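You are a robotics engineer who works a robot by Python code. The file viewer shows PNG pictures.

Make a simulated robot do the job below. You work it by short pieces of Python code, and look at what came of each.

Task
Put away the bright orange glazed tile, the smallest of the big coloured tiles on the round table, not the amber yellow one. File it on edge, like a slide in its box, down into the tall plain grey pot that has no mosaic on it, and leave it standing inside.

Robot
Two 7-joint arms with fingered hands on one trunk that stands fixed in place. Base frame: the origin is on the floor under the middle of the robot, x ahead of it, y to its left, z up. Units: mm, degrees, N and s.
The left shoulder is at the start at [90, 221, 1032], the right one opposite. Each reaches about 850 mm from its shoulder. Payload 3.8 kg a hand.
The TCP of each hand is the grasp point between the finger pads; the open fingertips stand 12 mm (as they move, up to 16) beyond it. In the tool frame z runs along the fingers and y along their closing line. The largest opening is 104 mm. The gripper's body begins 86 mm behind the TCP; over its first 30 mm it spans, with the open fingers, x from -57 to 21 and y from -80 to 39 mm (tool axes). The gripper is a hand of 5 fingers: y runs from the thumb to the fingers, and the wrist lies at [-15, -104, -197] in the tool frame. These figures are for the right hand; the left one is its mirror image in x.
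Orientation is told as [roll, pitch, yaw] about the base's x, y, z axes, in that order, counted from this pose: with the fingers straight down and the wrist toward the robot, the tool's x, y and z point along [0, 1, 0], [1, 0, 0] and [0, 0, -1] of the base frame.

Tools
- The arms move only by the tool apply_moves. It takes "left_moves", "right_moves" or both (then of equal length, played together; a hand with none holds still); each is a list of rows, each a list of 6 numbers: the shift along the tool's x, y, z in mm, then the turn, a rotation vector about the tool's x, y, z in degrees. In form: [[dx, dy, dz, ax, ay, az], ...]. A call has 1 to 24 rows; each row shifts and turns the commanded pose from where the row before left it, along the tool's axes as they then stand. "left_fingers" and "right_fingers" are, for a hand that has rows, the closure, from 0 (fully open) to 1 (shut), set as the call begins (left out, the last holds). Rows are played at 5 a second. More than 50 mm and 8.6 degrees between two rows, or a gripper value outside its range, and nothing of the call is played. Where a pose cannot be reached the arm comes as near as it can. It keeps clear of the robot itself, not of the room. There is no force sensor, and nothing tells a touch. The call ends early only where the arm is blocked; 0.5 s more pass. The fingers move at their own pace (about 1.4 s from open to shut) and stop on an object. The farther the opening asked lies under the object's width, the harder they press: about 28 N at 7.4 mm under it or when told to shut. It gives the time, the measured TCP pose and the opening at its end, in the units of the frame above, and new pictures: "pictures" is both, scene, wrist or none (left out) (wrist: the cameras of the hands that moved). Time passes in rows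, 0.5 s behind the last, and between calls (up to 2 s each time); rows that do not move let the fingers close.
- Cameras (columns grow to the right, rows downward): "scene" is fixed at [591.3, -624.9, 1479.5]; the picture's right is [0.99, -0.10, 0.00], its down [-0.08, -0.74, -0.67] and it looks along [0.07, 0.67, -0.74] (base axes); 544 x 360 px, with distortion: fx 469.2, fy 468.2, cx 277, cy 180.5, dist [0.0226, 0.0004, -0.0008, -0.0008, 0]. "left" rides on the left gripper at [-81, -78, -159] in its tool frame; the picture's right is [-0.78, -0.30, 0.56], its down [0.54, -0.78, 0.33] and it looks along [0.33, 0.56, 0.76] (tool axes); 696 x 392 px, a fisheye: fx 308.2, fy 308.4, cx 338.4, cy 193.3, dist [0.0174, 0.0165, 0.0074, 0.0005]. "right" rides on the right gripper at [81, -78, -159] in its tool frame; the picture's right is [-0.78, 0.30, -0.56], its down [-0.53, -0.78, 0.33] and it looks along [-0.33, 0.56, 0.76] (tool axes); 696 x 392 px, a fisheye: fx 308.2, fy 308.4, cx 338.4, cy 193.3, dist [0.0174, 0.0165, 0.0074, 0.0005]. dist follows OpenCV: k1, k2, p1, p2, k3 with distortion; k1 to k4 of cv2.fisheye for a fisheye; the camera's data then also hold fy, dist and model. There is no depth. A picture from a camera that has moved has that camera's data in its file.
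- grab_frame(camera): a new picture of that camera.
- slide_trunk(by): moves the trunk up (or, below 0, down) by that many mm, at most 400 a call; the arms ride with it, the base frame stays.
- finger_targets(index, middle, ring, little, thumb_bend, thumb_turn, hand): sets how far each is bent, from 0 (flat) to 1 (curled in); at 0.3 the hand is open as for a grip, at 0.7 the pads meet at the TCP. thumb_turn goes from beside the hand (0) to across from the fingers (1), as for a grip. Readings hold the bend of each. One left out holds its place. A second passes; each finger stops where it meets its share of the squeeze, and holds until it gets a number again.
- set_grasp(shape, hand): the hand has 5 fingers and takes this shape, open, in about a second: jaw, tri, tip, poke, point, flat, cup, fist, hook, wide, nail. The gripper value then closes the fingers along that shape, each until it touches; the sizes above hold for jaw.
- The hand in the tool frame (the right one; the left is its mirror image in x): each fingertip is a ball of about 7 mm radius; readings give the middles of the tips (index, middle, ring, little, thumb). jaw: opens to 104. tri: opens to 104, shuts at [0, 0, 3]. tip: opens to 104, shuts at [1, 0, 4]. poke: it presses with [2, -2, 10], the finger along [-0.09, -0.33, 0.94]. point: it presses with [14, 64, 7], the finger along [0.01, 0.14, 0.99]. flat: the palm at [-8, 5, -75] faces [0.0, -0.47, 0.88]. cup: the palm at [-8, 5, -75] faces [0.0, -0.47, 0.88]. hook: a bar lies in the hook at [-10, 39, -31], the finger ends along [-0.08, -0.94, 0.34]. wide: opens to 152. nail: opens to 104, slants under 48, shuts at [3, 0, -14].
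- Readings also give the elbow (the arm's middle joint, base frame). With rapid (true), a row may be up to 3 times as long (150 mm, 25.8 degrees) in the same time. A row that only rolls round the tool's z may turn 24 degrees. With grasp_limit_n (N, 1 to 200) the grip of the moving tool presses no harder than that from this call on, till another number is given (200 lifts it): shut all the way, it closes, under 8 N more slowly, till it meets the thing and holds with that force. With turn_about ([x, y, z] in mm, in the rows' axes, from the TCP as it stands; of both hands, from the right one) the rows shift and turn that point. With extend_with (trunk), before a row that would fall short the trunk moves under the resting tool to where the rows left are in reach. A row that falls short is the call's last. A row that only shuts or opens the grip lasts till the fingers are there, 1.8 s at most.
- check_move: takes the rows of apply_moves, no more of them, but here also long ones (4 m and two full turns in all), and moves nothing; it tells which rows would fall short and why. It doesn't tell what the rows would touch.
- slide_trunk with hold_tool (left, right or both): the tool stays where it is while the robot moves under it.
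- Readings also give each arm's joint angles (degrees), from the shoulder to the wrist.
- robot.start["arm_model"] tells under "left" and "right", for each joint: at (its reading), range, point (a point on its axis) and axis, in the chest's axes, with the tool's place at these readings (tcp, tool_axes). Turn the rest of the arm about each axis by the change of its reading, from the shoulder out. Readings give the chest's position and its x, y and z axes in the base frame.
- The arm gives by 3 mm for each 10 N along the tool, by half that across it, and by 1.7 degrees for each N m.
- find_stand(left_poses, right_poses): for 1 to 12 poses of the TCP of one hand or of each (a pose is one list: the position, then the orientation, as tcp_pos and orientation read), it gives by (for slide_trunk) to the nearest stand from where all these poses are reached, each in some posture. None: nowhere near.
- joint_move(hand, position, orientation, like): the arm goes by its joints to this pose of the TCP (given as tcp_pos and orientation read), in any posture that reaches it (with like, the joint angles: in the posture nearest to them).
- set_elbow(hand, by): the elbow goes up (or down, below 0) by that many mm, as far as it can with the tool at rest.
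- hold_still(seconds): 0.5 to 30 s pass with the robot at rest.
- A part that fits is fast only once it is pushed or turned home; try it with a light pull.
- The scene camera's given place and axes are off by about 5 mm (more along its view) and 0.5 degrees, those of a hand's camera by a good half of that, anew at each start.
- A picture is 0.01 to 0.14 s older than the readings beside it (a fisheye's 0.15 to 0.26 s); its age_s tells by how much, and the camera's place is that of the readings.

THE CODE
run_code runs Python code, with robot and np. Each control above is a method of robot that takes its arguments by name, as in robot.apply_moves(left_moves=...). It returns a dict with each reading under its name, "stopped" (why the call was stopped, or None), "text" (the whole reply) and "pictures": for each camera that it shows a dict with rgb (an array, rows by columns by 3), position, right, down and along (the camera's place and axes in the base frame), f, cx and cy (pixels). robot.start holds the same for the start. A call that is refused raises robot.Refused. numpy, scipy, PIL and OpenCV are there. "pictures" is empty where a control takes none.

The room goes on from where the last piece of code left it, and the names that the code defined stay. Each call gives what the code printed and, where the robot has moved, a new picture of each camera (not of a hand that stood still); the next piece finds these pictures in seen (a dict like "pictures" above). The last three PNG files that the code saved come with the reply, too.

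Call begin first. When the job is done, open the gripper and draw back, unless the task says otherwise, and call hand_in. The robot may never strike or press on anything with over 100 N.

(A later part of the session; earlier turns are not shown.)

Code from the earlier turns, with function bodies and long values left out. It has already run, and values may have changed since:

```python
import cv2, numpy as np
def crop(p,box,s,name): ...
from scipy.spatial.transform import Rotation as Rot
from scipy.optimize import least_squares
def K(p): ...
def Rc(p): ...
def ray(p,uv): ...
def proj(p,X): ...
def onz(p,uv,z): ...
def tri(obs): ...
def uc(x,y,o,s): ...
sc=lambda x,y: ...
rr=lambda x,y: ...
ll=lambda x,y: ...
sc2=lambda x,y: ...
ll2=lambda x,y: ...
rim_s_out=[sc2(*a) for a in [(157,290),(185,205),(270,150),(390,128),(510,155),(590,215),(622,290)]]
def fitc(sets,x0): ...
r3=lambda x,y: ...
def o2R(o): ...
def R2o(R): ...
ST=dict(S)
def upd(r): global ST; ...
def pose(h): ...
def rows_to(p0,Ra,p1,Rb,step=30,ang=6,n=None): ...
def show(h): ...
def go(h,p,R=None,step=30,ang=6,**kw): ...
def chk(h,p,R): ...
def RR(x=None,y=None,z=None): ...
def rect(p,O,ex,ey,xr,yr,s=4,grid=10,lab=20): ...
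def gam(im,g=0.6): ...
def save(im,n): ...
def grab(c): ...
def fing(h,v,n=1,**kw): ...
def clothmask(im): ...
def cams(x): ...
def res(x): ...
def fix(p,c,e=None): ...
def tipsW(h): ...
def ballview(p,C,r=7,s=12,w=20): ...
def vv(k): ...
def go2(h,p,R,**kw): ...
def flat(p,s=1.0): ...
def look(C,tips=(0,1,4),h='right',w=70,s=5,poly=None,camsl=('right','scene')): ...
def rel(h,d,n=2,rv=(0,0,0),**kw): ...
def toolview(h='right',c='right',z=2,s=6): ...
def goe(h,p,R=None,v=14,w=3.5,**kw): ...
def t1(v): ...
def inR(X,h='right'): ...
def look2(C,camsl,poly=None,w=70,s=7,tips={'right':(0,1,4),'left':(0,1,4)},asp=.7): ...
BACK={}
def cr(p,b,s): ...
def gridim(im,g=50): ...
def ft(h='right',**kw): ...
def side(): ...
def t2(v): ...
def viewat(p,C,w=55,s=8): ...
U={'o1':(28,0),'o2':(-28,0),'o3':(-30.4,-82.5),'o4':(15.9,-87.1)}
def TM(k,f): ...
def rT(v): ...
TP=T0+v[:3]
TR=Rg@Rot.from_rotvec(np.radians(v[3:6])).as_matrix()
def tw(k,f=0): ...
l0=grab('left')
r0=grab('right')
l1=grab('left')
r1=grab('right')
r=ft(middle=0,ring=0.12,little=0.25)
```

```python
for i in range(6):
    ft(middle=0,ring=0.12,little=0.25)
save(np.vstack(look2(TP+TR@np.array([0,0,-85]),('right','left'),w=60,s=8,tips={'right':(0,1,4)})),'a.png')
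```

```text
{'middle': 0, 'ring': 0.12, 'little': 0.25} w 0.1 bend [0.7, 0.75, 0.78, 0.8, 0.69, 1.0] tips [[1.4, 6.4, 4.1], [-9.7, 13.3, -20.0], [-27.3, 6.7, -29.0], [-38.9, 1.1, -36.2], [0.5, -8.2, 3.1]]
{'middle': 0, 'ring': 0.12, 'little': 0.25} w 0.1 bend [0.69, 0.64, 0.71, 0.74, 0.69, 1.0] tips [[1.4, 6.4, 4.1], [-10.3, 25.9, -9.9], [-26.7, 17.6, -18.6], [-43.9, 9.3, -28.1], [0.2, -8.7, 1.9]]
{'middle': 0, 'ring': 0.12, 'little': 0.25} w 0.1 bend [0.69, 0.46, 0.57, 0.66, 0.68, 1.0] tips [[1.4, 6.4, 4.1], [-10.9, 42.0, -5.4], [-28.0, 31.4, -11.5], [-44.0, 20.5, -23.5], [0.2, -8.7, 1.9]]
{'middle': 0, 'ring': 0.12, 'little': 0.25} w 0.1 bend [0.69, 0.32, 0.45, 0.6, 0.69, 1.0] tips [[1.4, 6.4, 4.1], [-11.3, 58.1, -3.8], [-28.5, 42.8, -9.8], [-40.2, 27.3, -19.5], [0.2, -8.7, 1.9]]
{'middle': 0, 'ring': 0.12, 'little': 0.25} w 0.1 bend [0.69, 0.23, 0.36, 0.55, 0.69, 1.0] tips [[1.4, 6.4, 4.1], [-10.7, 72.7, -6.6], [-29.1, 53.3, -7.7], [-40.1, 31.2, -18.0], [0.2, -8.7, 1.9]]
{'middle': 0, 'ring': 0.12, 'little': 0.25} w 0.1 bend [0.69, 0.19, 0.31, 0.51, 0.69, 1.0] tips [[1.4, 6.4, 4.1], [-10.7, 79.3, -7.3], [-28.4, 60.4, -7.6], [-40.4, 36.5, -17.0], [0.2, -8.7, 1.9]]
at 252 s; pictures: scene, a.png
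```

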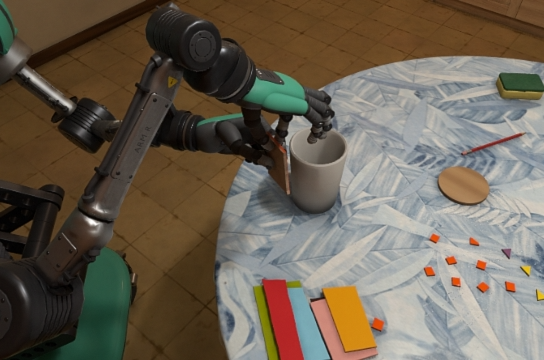

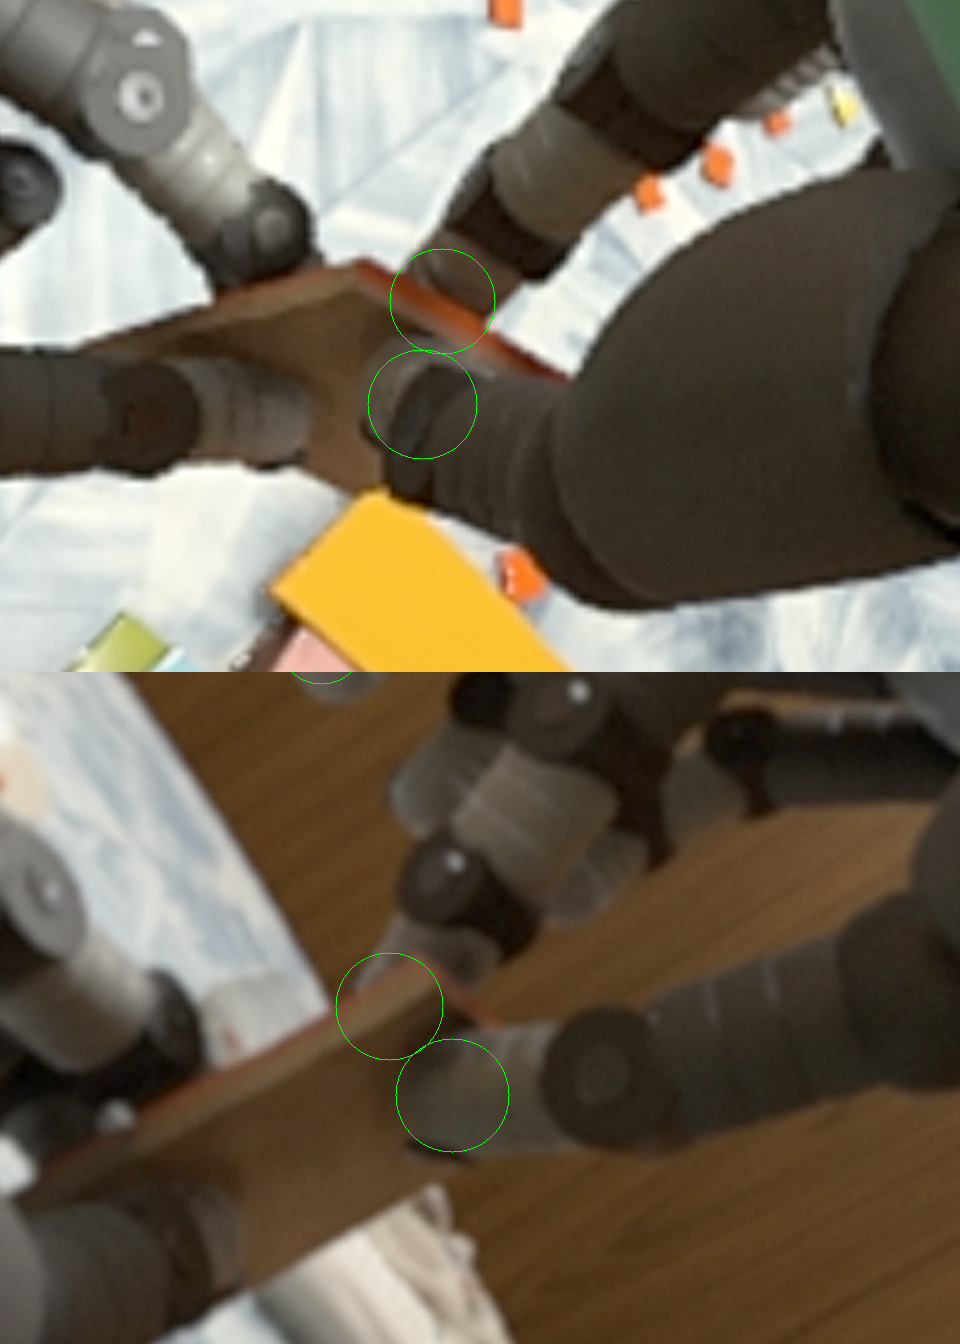

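```python
for i in range(14):
    ft(middle=0,ring=0.12,little=0.25)
    b=ST['right_bend']
    if b[1]<0.015 and b[2]<0.135 and b[3]<0.27: break
l0=grab('left');r0=grab('right')
rel('right',TR@np.array([0,0,-3]),2)
upd(robot.hold_still(seconds=0.5))
l1=grab('left');r1=grab('right')
save(np.vstack([np.hstack([gridim(cr(p,(340,160,480,290),5)) for p in (l0,l1)]),np.hstack([gridim(cr(p,(255,185,395,315),5)) for p in (r0,r1)])]),'a.png')
rel('right',TR@np.array([0,0,2.5]),1)
print(ST['right_width'],ST['right_fingertips'])
```

```text
{'middle': 0, 'ring': 0.12, 'little': 0.25} w 0.1 bend [0.69, 0.15, 0.27, 0.47, 0.69, 1.0] tips [[1.4, 6.4, 4.1], [-10.2, 85.7, -8.3], [-28.5, 65.8, -5.7], [-40.9, 41.1, -16.4], [0.2, -8.7, 1.9]]
{'middle': 0, 'ring': 0.12, 'little': 0.25} w 0.1 bend [0.69, 0.13, 0.23, 0.44, 0.69, 1.0] tips [[1.4, 6.4, 4.1], [-11.0, 88.0, -9.3], [-28.8, 70.5, -6.6], [-42.0, 45.5, -16.0], [0.2, -8.7, 1.9]]
{'middle': 0, 'ring': 0.12, 'little': 0.25} w 0.1 bend [0.69, 0.09, 0.2, 0.39, 0.7, 1.0] tips [[1.4, 6.4, 4.1], [-11.3, 93.8, -10.9], [-28.9, 74.3, -8.6], [-43.2, 52.0, -17.3], [0.2, -8.7, 1.9]]
{'middle': 0, 'ring': 0.12, 'little': 0.25} w 0.1 bend [0.69, 0.05, 0.16, 0.35, 0.7, 1.0] tips [[1.4, 6.4, 4.1], [-11.0, 100.2, -13.2], [-29.9, 78.7, -8.8], [-44.3, 53.7, -18.3], [0.2, -9.1, 3.7]]
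{'middle': 0, 'ring': 0.12, 'little': 0.25} w 0.1 bend [0.69, 0.01, 0.12, 0.35, 0.69, 1.0] tips [[1.4, 6.4, 4.1], [-11.0, 104.4, -18.2], [-29.8, 84.1, -10.8], [-44.3, 53.7, -18.3], [0.2, -9.1, 3.7]]
{'middle': 0, 'ring': 0.12, 'little': 0.25} w 0.1 bend [0.69, 0.0, 0.12, 0.35, 0.69, 1.0] tips [[1.4, 6.4, 4.1], [-10.8, 105.8, -19.8], [-29.8, 84.1, -10.8], [-44.3, 53.7, -18.3], [0.2, -9.1, 3.7]]
{'middle': 0, 'ring': 0.12, 'little': 0.25} w 0.1 bend [0.69, 0.0, 0.12, 0.35, 0.69, 1.0] tips [[1.4, 6.4, 4.1], [-10.8, 105.8, -19.8], [-29.8, 84.1, -10.8], [-44.3, 53.7, -18.3], [0.2, -9.1, 3.7]]
{'middle': 0, 'ring': 0.12, 'little': 0.25} w 0.1 bend [0.69, 0.0, 0.12, 0.35, 0.69, 1.0] tips [[1.4, 6.4, 4.1], [-10.8, 105.8, -19.8], [-29.8, 84.1, -10.8], [-44.3, 53.7, -18.3], [0.2, -9.1, 3.7]]
{'middle': 0, 'ring': 0.12, 'little': 0.25} w 0.1 bend [0.69, 0.0, 0.12, 0.35, 0.69, 1.0] tips [[1.4, 6.4, 4.1], [-10.8, 105.8, -19.8], [-29.8, 84.1, -10.8], [-44.3, 53.7, -18.3], [0.2, -9.1, 3.7]]
{'middle': 0, 'ring': 0.12, 'little': 0.25} w 0.1 bend [0.69, 0.0, 0.12, 0.35, 0.69, 1.0] tips [[1.4, 6.4, 4.1], [-10.8, 105.8, -19.8], [-29.8, 84.1, -10.8], [-44.3, 53.7, -18.3], [0.2, -9.1, 3.7]]
{'middle': 0, 'ring': 0.12, 'little': 0.25} w 0.1 bend [0.69, 0.0, 0.12, 0.35, 0.69, 1.0] tips [[1.4, 6.4, 4.1], [-10.8, 105.8, -19.8], [-29.8, 84.1, -10.8], [-44.3, 53.7, -18.3], [0.2, -9.1, 3.7]]
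{'middle': 0, 'ring': 0.12, 'little': 0.25} w 0.1 bend [0.69, 0.0, 0.12, 0.35, 0.69, 1.0] tips [[1.4, 6.4, 4.1], [-10.8, 105.8, -19.8], [-29.8, 84.1, -10.8], [-44.3, 53.7, -18.3], [0.2, -9.1, 3.7]]
{'middle': 0, 'ring': 0.12, 'little': 0.25} w 0.1 bend [0.69, 0.0, 0.12, 0.35, 0.69, 1.0] tips [[1.4, 6.4, 4.1], [-10.8, 105.8, -19.8], [-29.8, 84.1, -10.8], [-44.3, 53.7, -18.3], [0.2, -9.1, 3.7]]
{'middle': 0, 'ring': 0.12, 'little': 0.25} w 0.1 bend [0.69, 0.0, 0.12, 0.35, 0.69, 1.0] tips [[1.4, 6.4, 4.1], [-10.8, 105.8, -19.8], [-29.8, 84.1, -10.8], [-44.3, 53.7, -18.3], [0.2, -9.1, 3.7]]
right pos [636.6, -157.0, 1035.5] ori [-2.4, -0.3, 24.1] w 0.1 q [98.5, 33.3, -43.5, 86.1, 63.3, -96.0, 14.4] elb [342.3, -363.6, 1021.7]
right pos [636.3, -156.3, 1033.8] ori [-2.4, -0.4, 24.1] w 0.1 q [98.3, 33.5, -43.5, 86.3, 63.2, -95.9, 14.4] elb [344.7, -365.7, 1021.1]
0.1 [[1.4, 6.4, 4.1], [-10.8, 105.8, -19.8], [-29.8, 84.1, -10.8], [-44.3, 53.7, -18.3], [0.2, -9.1, 3.7]]
at 266 s; pictures: scene, a.png
```

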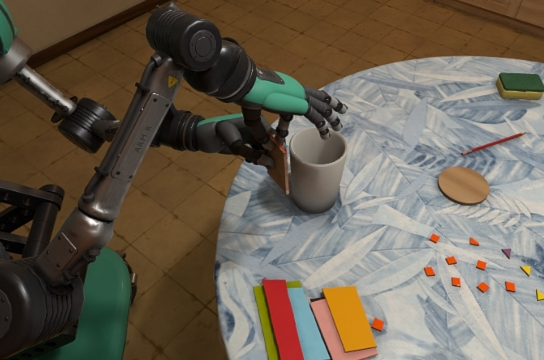

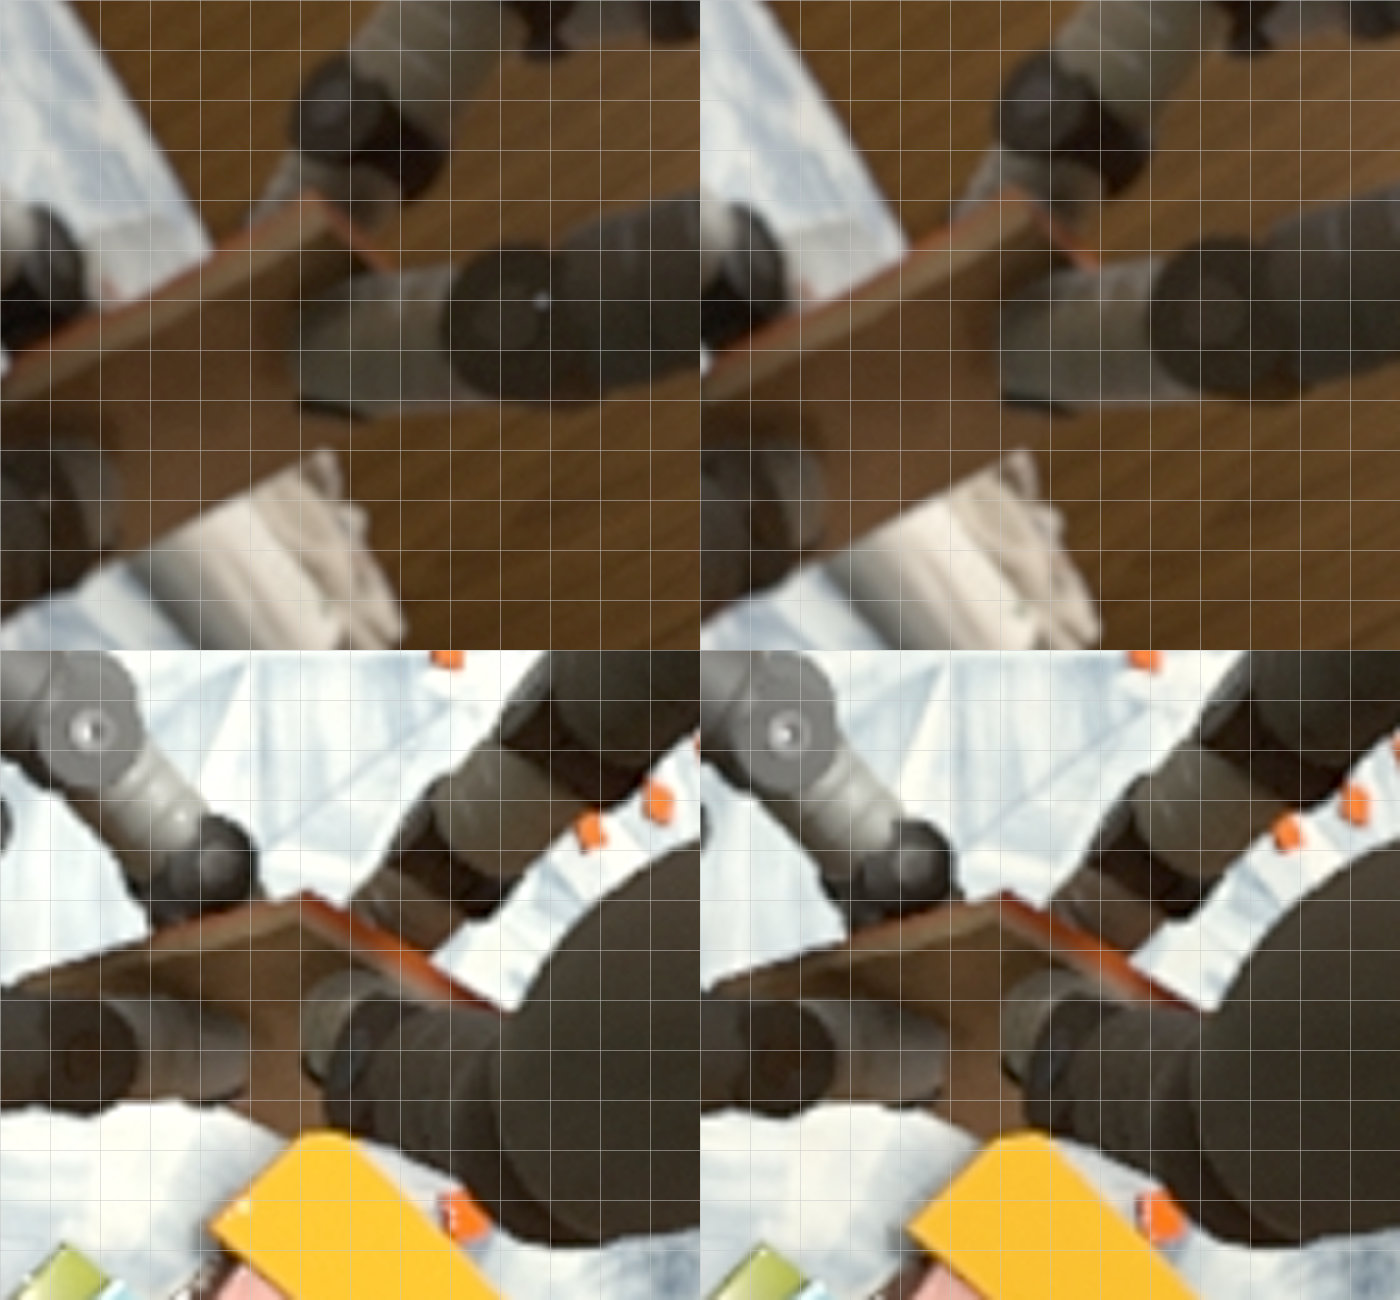

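```python
fing('left',0.72)
upd(robot.hold_still(seconds=1))
l2=grab('left');r2=grab('right')
save(np.vstack([np.hstack([gridim(cr(p,(320,160,460,290),5)) for p in (l1,l2)]),np.hstack([gridim(cr(p,(235,185,375,315),5)) for p in (r1,r2)])]),'a.png')
print(ST['right_width'],ST['right_fingertips'])
```

```text
left close 0.72 w 26.4 bend [0.58, 0.59, 0.96, 0.97, 0.59, 1.0] tips [[-9.2, 21.2, 4.3], [8.5, 21.8, 3.2], [24.6, -7.1, -56.4], [36.1, -7.9, -61.8], [-0.2, -23.0, 2.7]]
0.1 [[1.4, 6.4, 4.1], [-10.8, 105.8, -19.8], [-29.8, 84.1, -10.8], [-44.3, 53.7, -18.3], [0.1, -7.8, 2.2]]
at 269 s; pictures: scene, left, a.png
```

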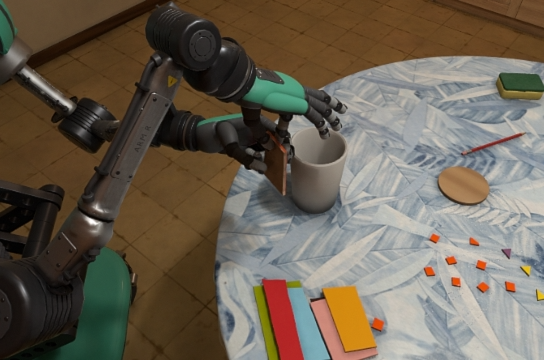

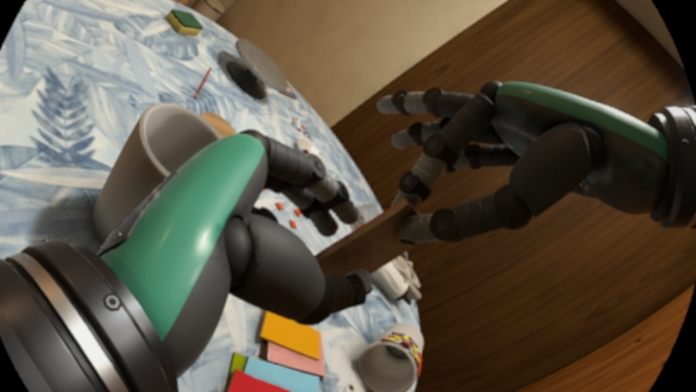

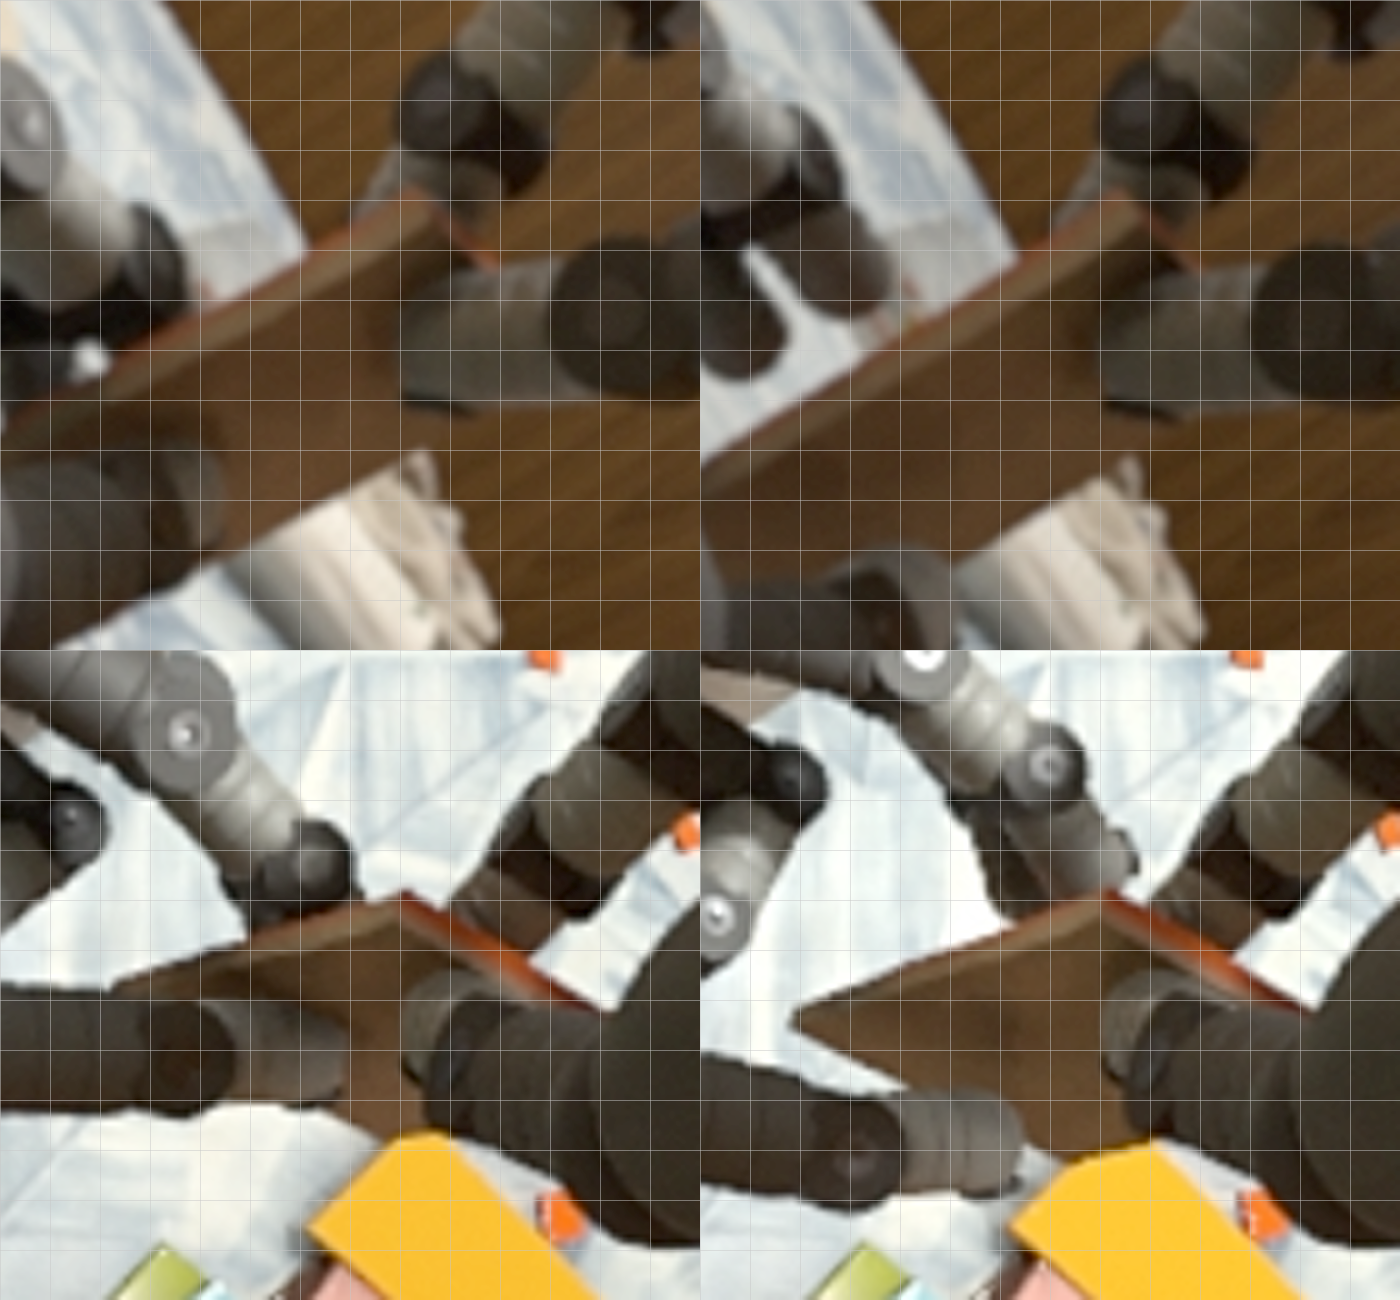

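```python
PL,RL=pose('left')
goe('left',PL-RL[:,2]*70,RL,v=12)
upd(robot.hold_still(seconds=0.5))
P,R=pose('right')
IH=look2(P+R@np.array([0,0,38]),('right','left','scene'),w=65,s=6,asp=.85,tips={'right':(0,4)});BK=dict(BACK);PH=(P,R)
save(np.hstack(IH),'a.png')
POT=np.array([728,-39.3,905.])
for z in (1005,850): chk('right',[*POT[:2],z],[0,-4,35])
RLv=o2R([0,-20,-45]);PLv=np.array([585,175,1035.])-RLv@np.array([-81,-78,-159]);print(PLv)
chk('left',[560,60,1010],RLv);chk('left',PLv,RLv)
```

```text
left pos [600.6, -87.9, 989.6] ori [-89.9, -0.7, 30.1] w 26.5 q [48.6, 13.0, -44.4, 116.6, -14.9, -50.7, 130.3] elb [261.0, 265.4, 798.0]
every row is in reach
right fingertips at the last pose, as now bent (base frame): [[733.0, -34.0, 1001.0], [820.0, 11.0, 1031.0], [813.0, -16.0, 1021.0], [796.0, -45.0, 1026.0], [721.0, -44.0, 1002.0]]
right hand would fall short: row 12 (row 12: the arm would meet the other arm; short by 11.0 mm and 1.0 degrees; the last pose is in reach with the trunk moved by -50.0 mm; with extend_with the robot looks for a place from which the rows are in reach)
right fingertips at the last pose, as now bent (base frame): [[733.0, -34.0, 846.0], [820.0, 11.0, 876.0], [813.0, -16.0, 866.0], [796.0, -45.0, 871.0], [721.0, -44.0, 847.0]]
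[732.56 141.99 912.27]
every row is in reach
left fingertips at the last pose, as now bent (base frame): [[569.0, 37.0, 1012.0], [582.0, 49.0, 1013.0], [560.0, 94.0, 1060.0], [565.0, 104.0, 1065.0], [545.0, 73.0, 999.0]]
every row is in reach
left fingertips at the last pose, as now bent (base frame): [[741.0, 118.0, 913.0], [754.0, 131.0, 914.0], [732.0, 176.0, 961.0], [737.0, 186.0, 966.0], [717.0, 154.0, 900.0]]
at 272 s; pictures: scene, left
```

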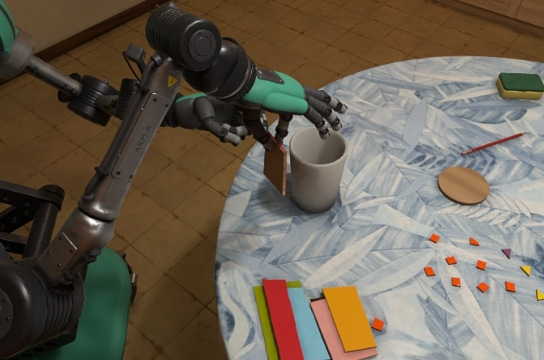

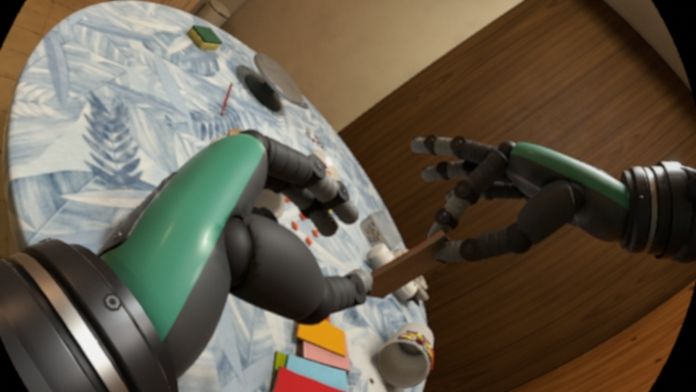

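```python
goe('left',[560,60,1020],RLv,v=20,w=5)
goe('left',PLv+[-10,10,0],RLv,v=15)
r=chk('right',[*POT[:2],850],[0,-4,35])
goe('right',[*POT[:2],1008],[0,-4,35],v=10)
upd(robot.hold_still(seconds=1))
P,R=pose('right')
IH=look2(P+R@np.array([0,0,45]),('right','left','scene'),w=80,s=5,asp=1.0,tips={'right':(0,4)});BK=dict(BACK);PH=(P,R)
for i,n in enumerate('abc'): save(IH[i],n+'.png')
print(ST['right_fingertips'])
```

```text
left pos [560.3, 57.6, 1020.0] ori [-0.5, -19.9, -44.7] w 26.5 q [101.7, 51.9, -60.8, 113.6, 80.8, -60.0, 19.0] elb [291.4, 435.2, 1030.0]
left pos [722.5, 153.5, 911.7] ori [-0.2, -20.2, -44.8] w 26.5 q [91.7, 43.0, -61.7, 74.6, 94.2, -50.2, -22.7] elb [318.3, 401.7, 986.4]
every row is in reach
right fingertips at the last pose, as now bent (base frame): [[733.0, -34.0, 846.0], [820.0, 11.0, 876.0], [813.0, -17.0, 866.0], [796.0, -45.0, 871.0], [721.0, -44.0, 847.0]]
right pos [728.6, -39.3, 1007.7] ori [0.1, -3.9, 34.8] w 0.1 q [104.2, 10.4, -46.9, 52.2, 60.7, -80.0, -2.3] elb [383.5, -249.3, 1041.7]
[[1.4, 6.4, 4.1], [-10.8, 105.8, -19.8], [-29.8, 84.1, -10.8], [-44.3, 53.7, -18.3], [0.1, -7.8, 2.2]]
at 288 s; pictures: scene, right, left, a.png, b.png, c.png
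```

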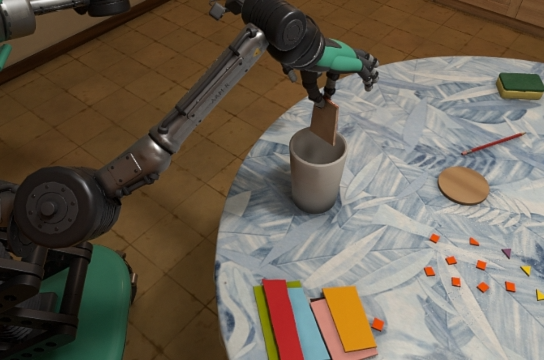

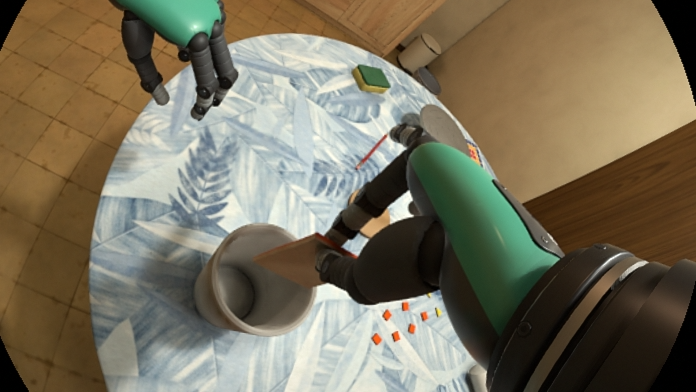

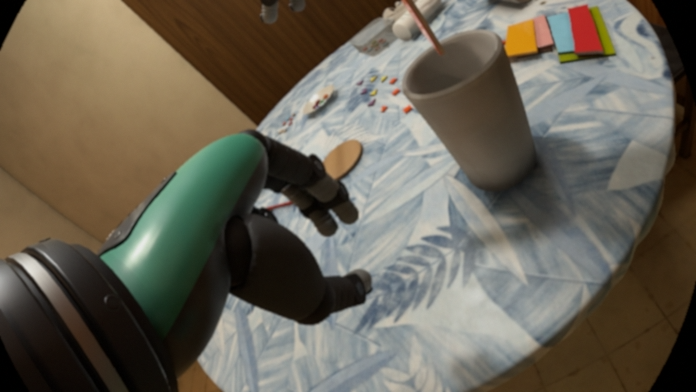

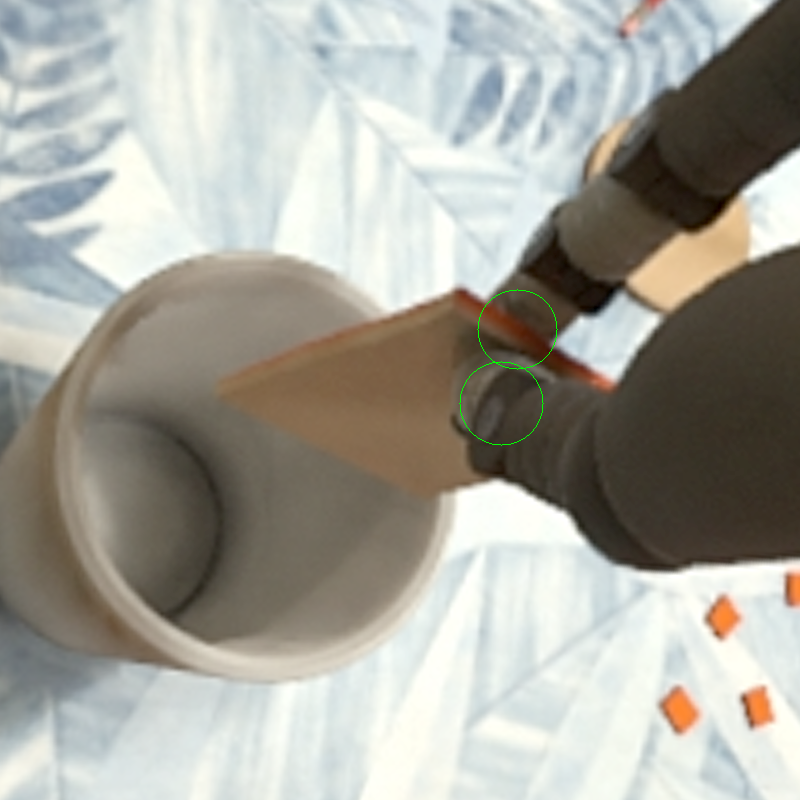

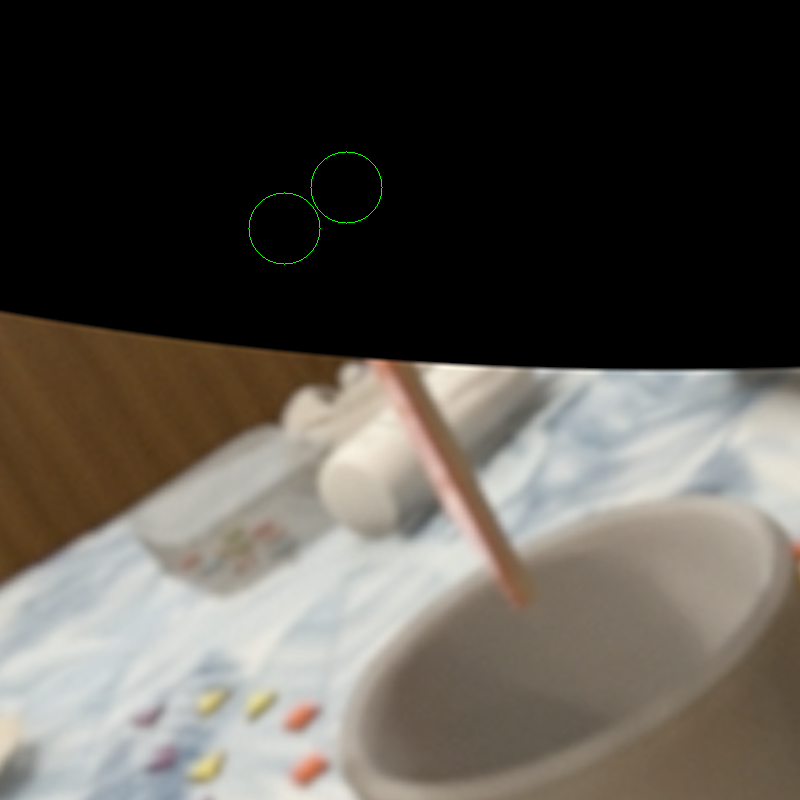

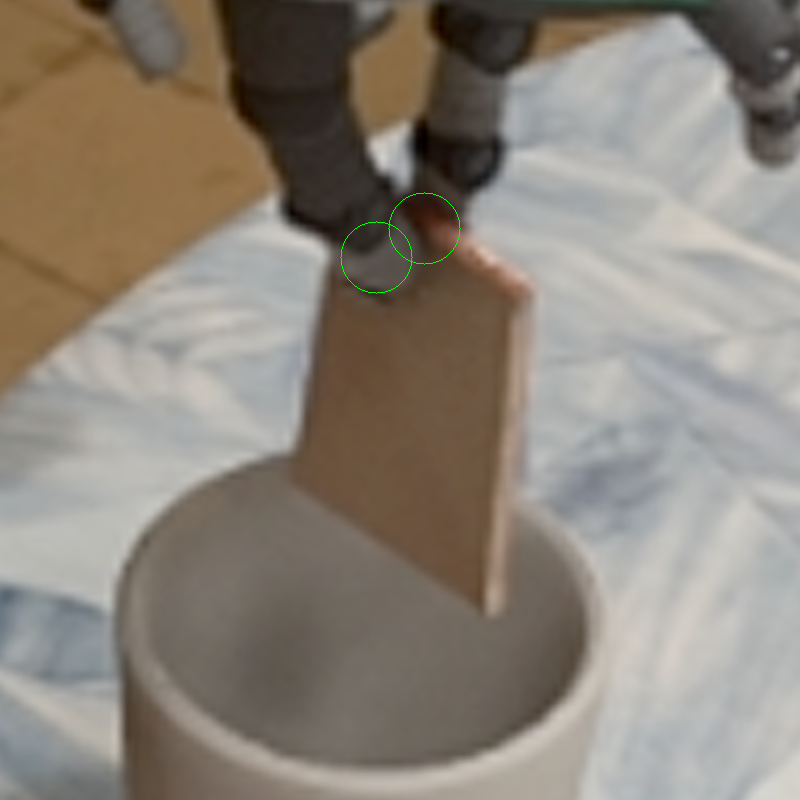

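```python
obsT=[(BK['right'](462,288),'o4',1,0),(BK['right'](452,313),'o4',-1,0),(BK['right'](220,381),'o1',1,0),(BK['right'](215,398),'o1',-1,0),(BK['right'](428,498),'o2',-1,0),
(BK['scene'](292,481),'o1',-1,1),(BK['scene'](486,621),'o2',-1,1),(BK['scene'](504,609),'o2',1,1),(BK['scene'](515,301),'o3',-1,1),(BK['scene'](534,290),'o3',1,1),
(BK['left'](517,610),'o1',1,2),(BK['left'](537,598),'o1',-1,2)]
P,R=PH;Rg=R;T0=P+R@np.array([0,-3,82])
s_=least_squares(rT,np.zeros(18));v=s_.x;print(v,np.abs(s_.fun).max())
TP=T0+v[:3];TR=Rg@Rot.from_rotvec(np.radians(v[3:6])).as_matrix();print('tile',TP,R2o(TR),'in hand',(TP-P)@R,v[3:6])
TPh=(TP-P)@R;TRh=R.T@TR
for k in U: print(k,tw(k),(tw(k)-P)@R)
# floor ring
ring1=[BK['right'](*a)[1] for a in [(130,412),(165,428),(195,455),(214,490),(220,525),(214,562),(198,592),(172,614)]]
p1=BK['right'](0,0)[0]
ring0=[proj(vv(2),[727+u/5-65,-42-(w/5-65),908])[0] for u,w in [(302,196),(360,210),(405,255),(421,315),(405,375),(360,422),(302,435),(240,417),(180,315),(215,230)]]
print('floor',fitc([(p1,ring1),(vv(2),ring0)],[728,-39,768,38]))
rim1=[BK['right'](*a)[1] for a in [(245,251),(320,268),(375,312),(452,520),(425,600),(360,660),(280,683)]]
rim0=[proj(vv(2),[727+u/5-65,-42-(w/5-65),908])[0] for u,w in [(330,55),(587,310),(330,569),(74,310),(150,128),(510,490),(150,493),(510,130)]]
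print('rim outer',fitc([(p1,rim1),(vv(2),rim0),(vv(9),rim_s_out)],[728,-39,905,52]))
```

```text
[ 1.24 -2.1  -1.1   3.16 -2.32 -1.95  0.06 -0.13  0.31  0.46  0.04  0.54
 -0.53  0.09 -0.85  0.    0.    0.  ] 1.602461174574728
tile [731.78 -40.41 923.78] [-2.3  -0.7  36.69] in hand [-2.43 -3.26 83.08] [ 3.16 -2.32 -1.95]
o1 [715.07 -17.97 922.66] [25.53 -4.24 84.19]
o2 [748.48 -62.85 924.91] [-30.4   -2.28  81.98]
o3 [ 747.13  -62.72 1007.43] [-29.37   2.3   -0.43]
o4 [ 719.35  -25.5  1010.17] [17.06  0.93 -3.18]
floor (array([727.37, -38.17, 765.26,  37.91]), np.float64(0.4148963832732914))
rim outer (array([727.6 , -39.24, 904.42,  51.78]), np.float64(0.8314594783152538))
at 288 s; pictures: none, as the robot has not moved
```

```python
POT=np.array([727.7,-39.2,905.])
RL2=o2R([0,-38,-50]);PL2=np.array([580,180,1000.])-RL2@np.array([-81,-78,-159]);print(PL2)
r=chk('left',PL2,RL2)
if 'every row' in r['text']: goe('left',PL2,RL2)
RT=o2R([0,0,36.7]);RD=RT@TRh.T;print(R2o(RD))
def tcp_for(zb,dx=-4.5,dy=5.5): return np.array([*POT[:2],zb])+RT@np.array([dx,dy,0])-RD@TPh
print(tcp_for(765.3))
goe('right',tcp_for(915),RD,v=5,w=1.5)
goe('right',tcp_for(835),RD,v=7)
upd(robot.hold_still(seconds=0.5))
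def potviews(n='abc'):
    pl=fix(grab('left'),'left');pr=fix(grab('right'),'right');ps=fix(grab('scene'),'scene')
    save(gam(rect(pl,POT,RT[:,1],[0,0,-1],(-80,120),(-110,60),5),.6),'a.png')
    save(gam(rect(pr,POT,RT[:,1],-RT[:,0],(-75,75),(-75,75),6),.7),'b.png')
    save(viewat(ps,POT+[0,0,5],w=85,s=5)[0],'c.png')
    P,R=pose('right');print('tcp rel pot (x,y,down)',(P-POT)@RT,'tile bottom z',(P+R@TPh)[2],ST['right_bend'],ST['right_fingertips'][:2],ST['right_fingertips'][4])
    return pl,pr,ps
PV=potviews()
```

```text
[744.48 109.99 922.73]
every row is in reach
left fingertips at the last pose, as now bent (base frame): [[750.0, 88.0, 932.0], [764.0, 99.0, 934.0], [738.0, 155.0, 963.0], [743.0, 166.0, 967.0], [734.0, 121.0, 907.0]]
left pos [745.2, 108.9, 925.0] ori [-0.1, -38.0, -50.2] w 26.5 q [81.7, 37.5, -51.0, 71.4, 106.0, -39.4, -42.7] elb [318.6, 381.1, 947.2]
[ 2.38 -3.12 34.68]
[734.33 -41.08 848.47]
right pos [734.2, -38.8, 998.4] ori [2.2, -3.3, 34.8] w 0.1 q [104.3, 9.1, -46.2, 48.0, 61.7, -79.2, -4.1] elb [382.4, -244.4, 1043.1]
right pos [734.3, -42.0, 918.9] ori [2.5, -2.9, 34.7] w 0.1 q [94.7, 13.2, -48.8, 55.9, 61.0, -73.6, -2.3] elb [375.5, -268.8, 995.8]
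tcp rel pot (x,y,down) [ -6.27   3.56 -14.2 ] tile bottom z 836.0308384276605 [0.69, 0.0, 0.12, 0.35, 0.69, 1.0] [[1.4, 6.4, 4.1], [-10.8, 105.8, -19.8]] [0.1, -7.8, 2.2]
at 295 s; pictures: scene, right, left, a.png, b.png, c.png
```

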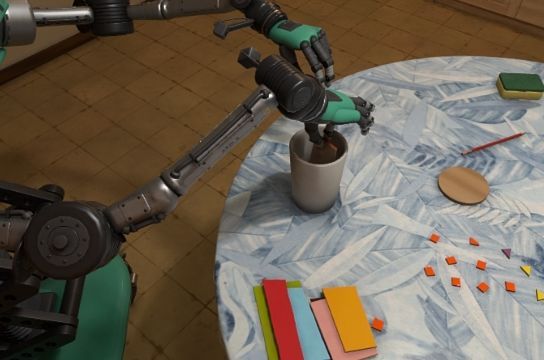

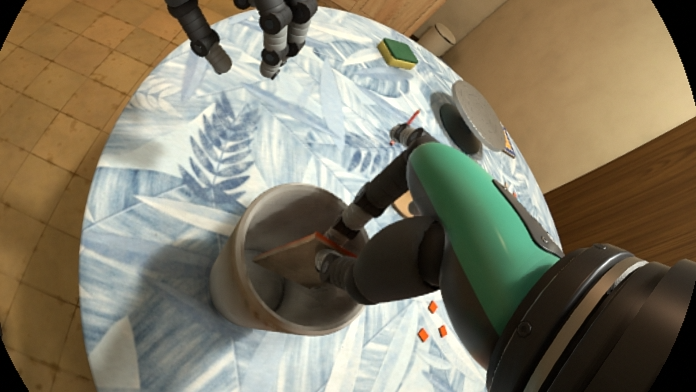

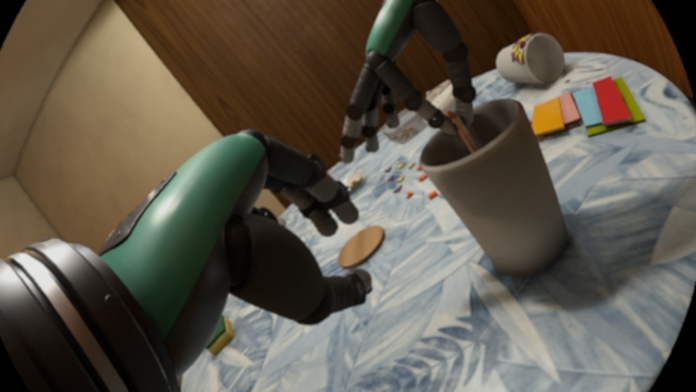

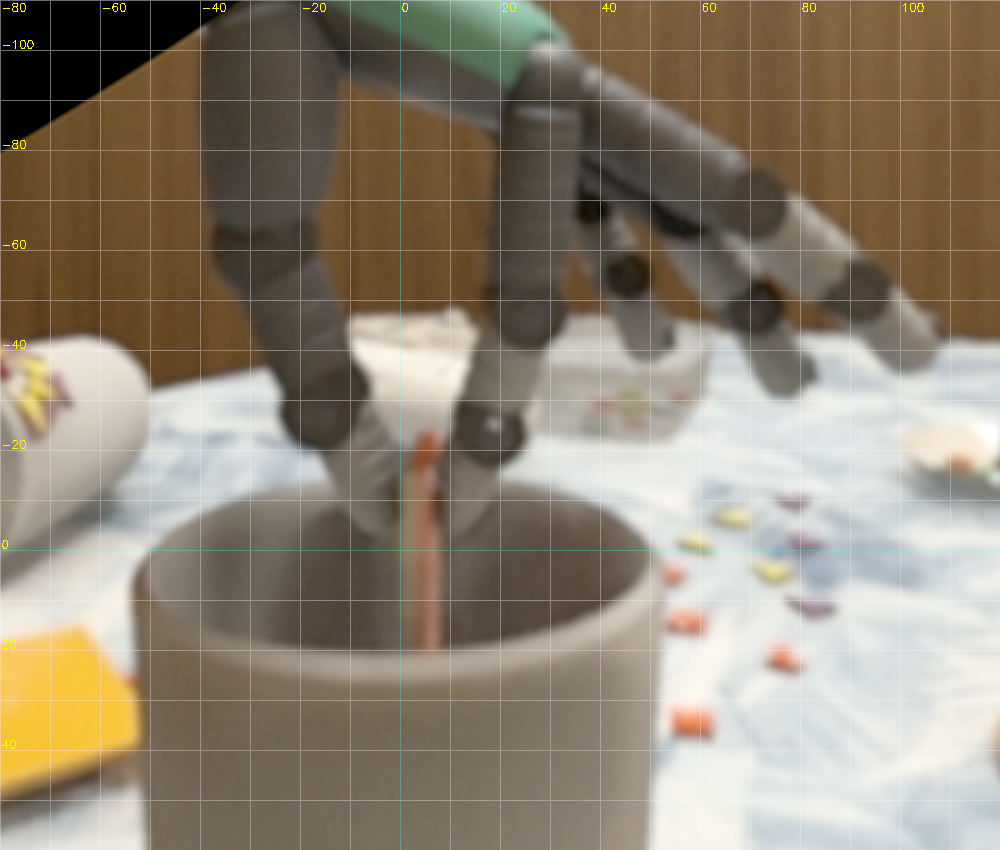

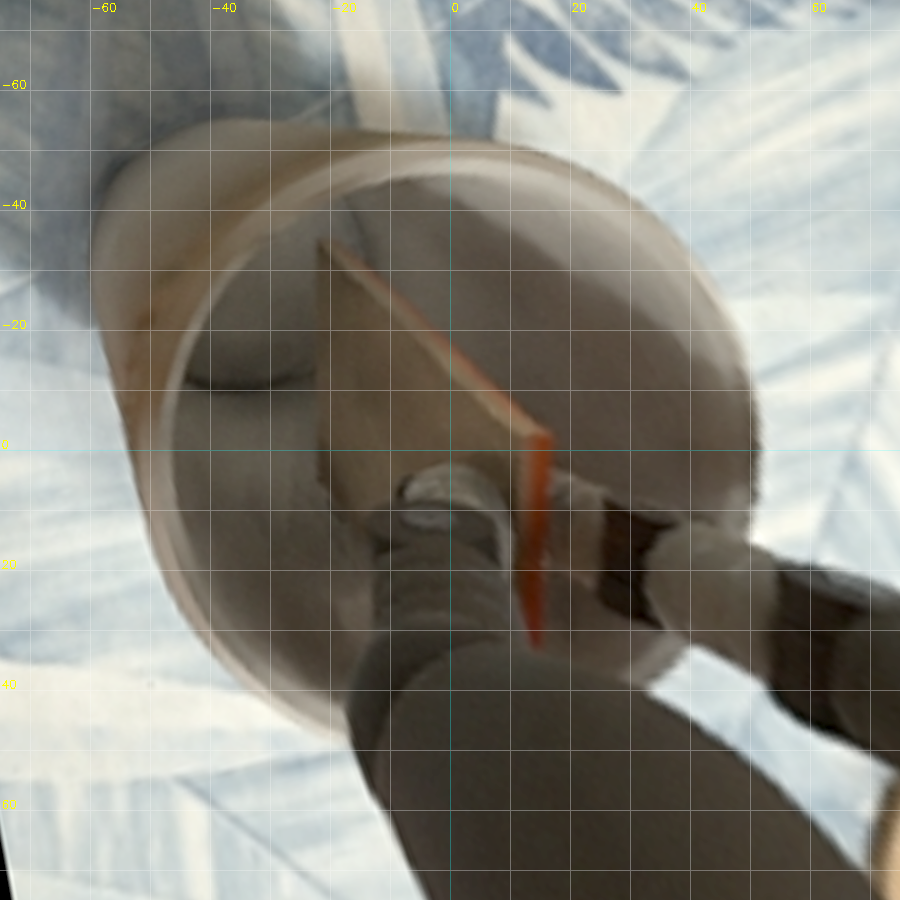

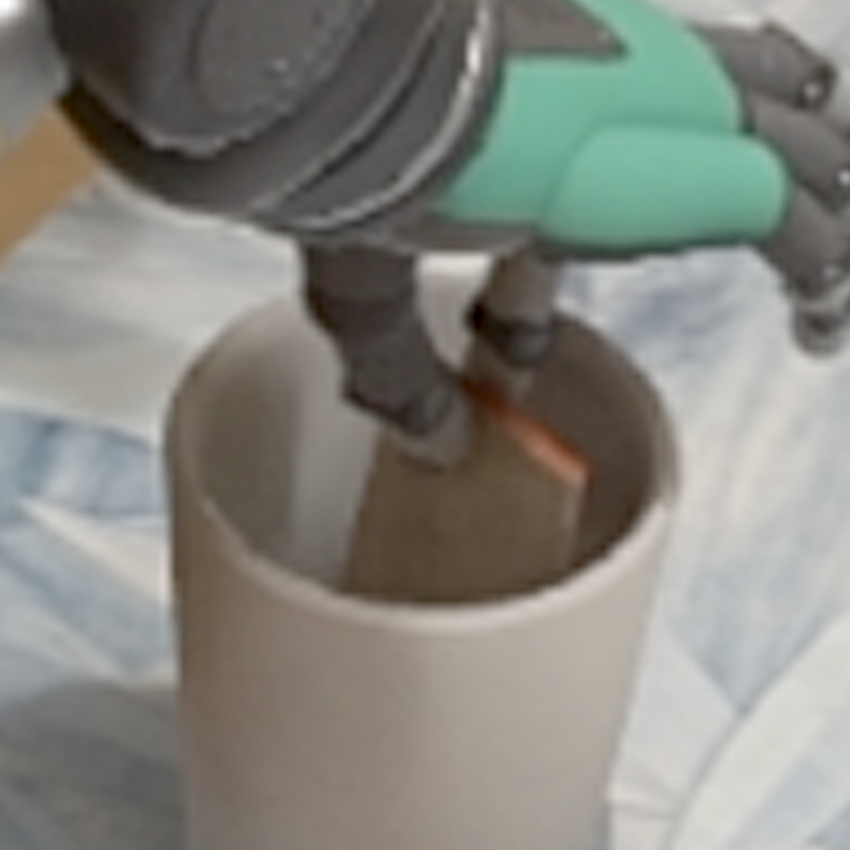

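```python
rel('right',RT@np.array([0.7,2.0,30]),7)
rel('right',RT@np.array([0,0,28]),8)
upd(robot.hold_still(seconds=0.5))
PV=potviews()
```

```text
right pos [735.5, -42.6, 888.6] ori [2.5, -2.9, 34.7] w 0.1 q [91.6, 13.5, -49.2, 56.6, 59.9, -71.0, -2.6] elb [373.7, -270.1, 976.0]
right pos [735.4, -41.8, 859.4] ori [2.5, -2.9, 34.7] w 0.1 q [88.7, 13.8, -49.5, 56.8, 59.1, -68.5, -3.2] elb [372.7, -269.6, 964.8]
tcp rel pot (x,y,down) [-6.61  4.68 45.8 ] tile bottom z 776.0308384276605 [0.69, 0.0, 0.12, 0.35, 0.69, 1.0] [[1.4, 6.4, 4.1], [-10.8, 105.8, -19.8]] [0.1, -7.8, 2.2]
at 299 s; pictures: scene, right, a.png, b.png, c.png
```

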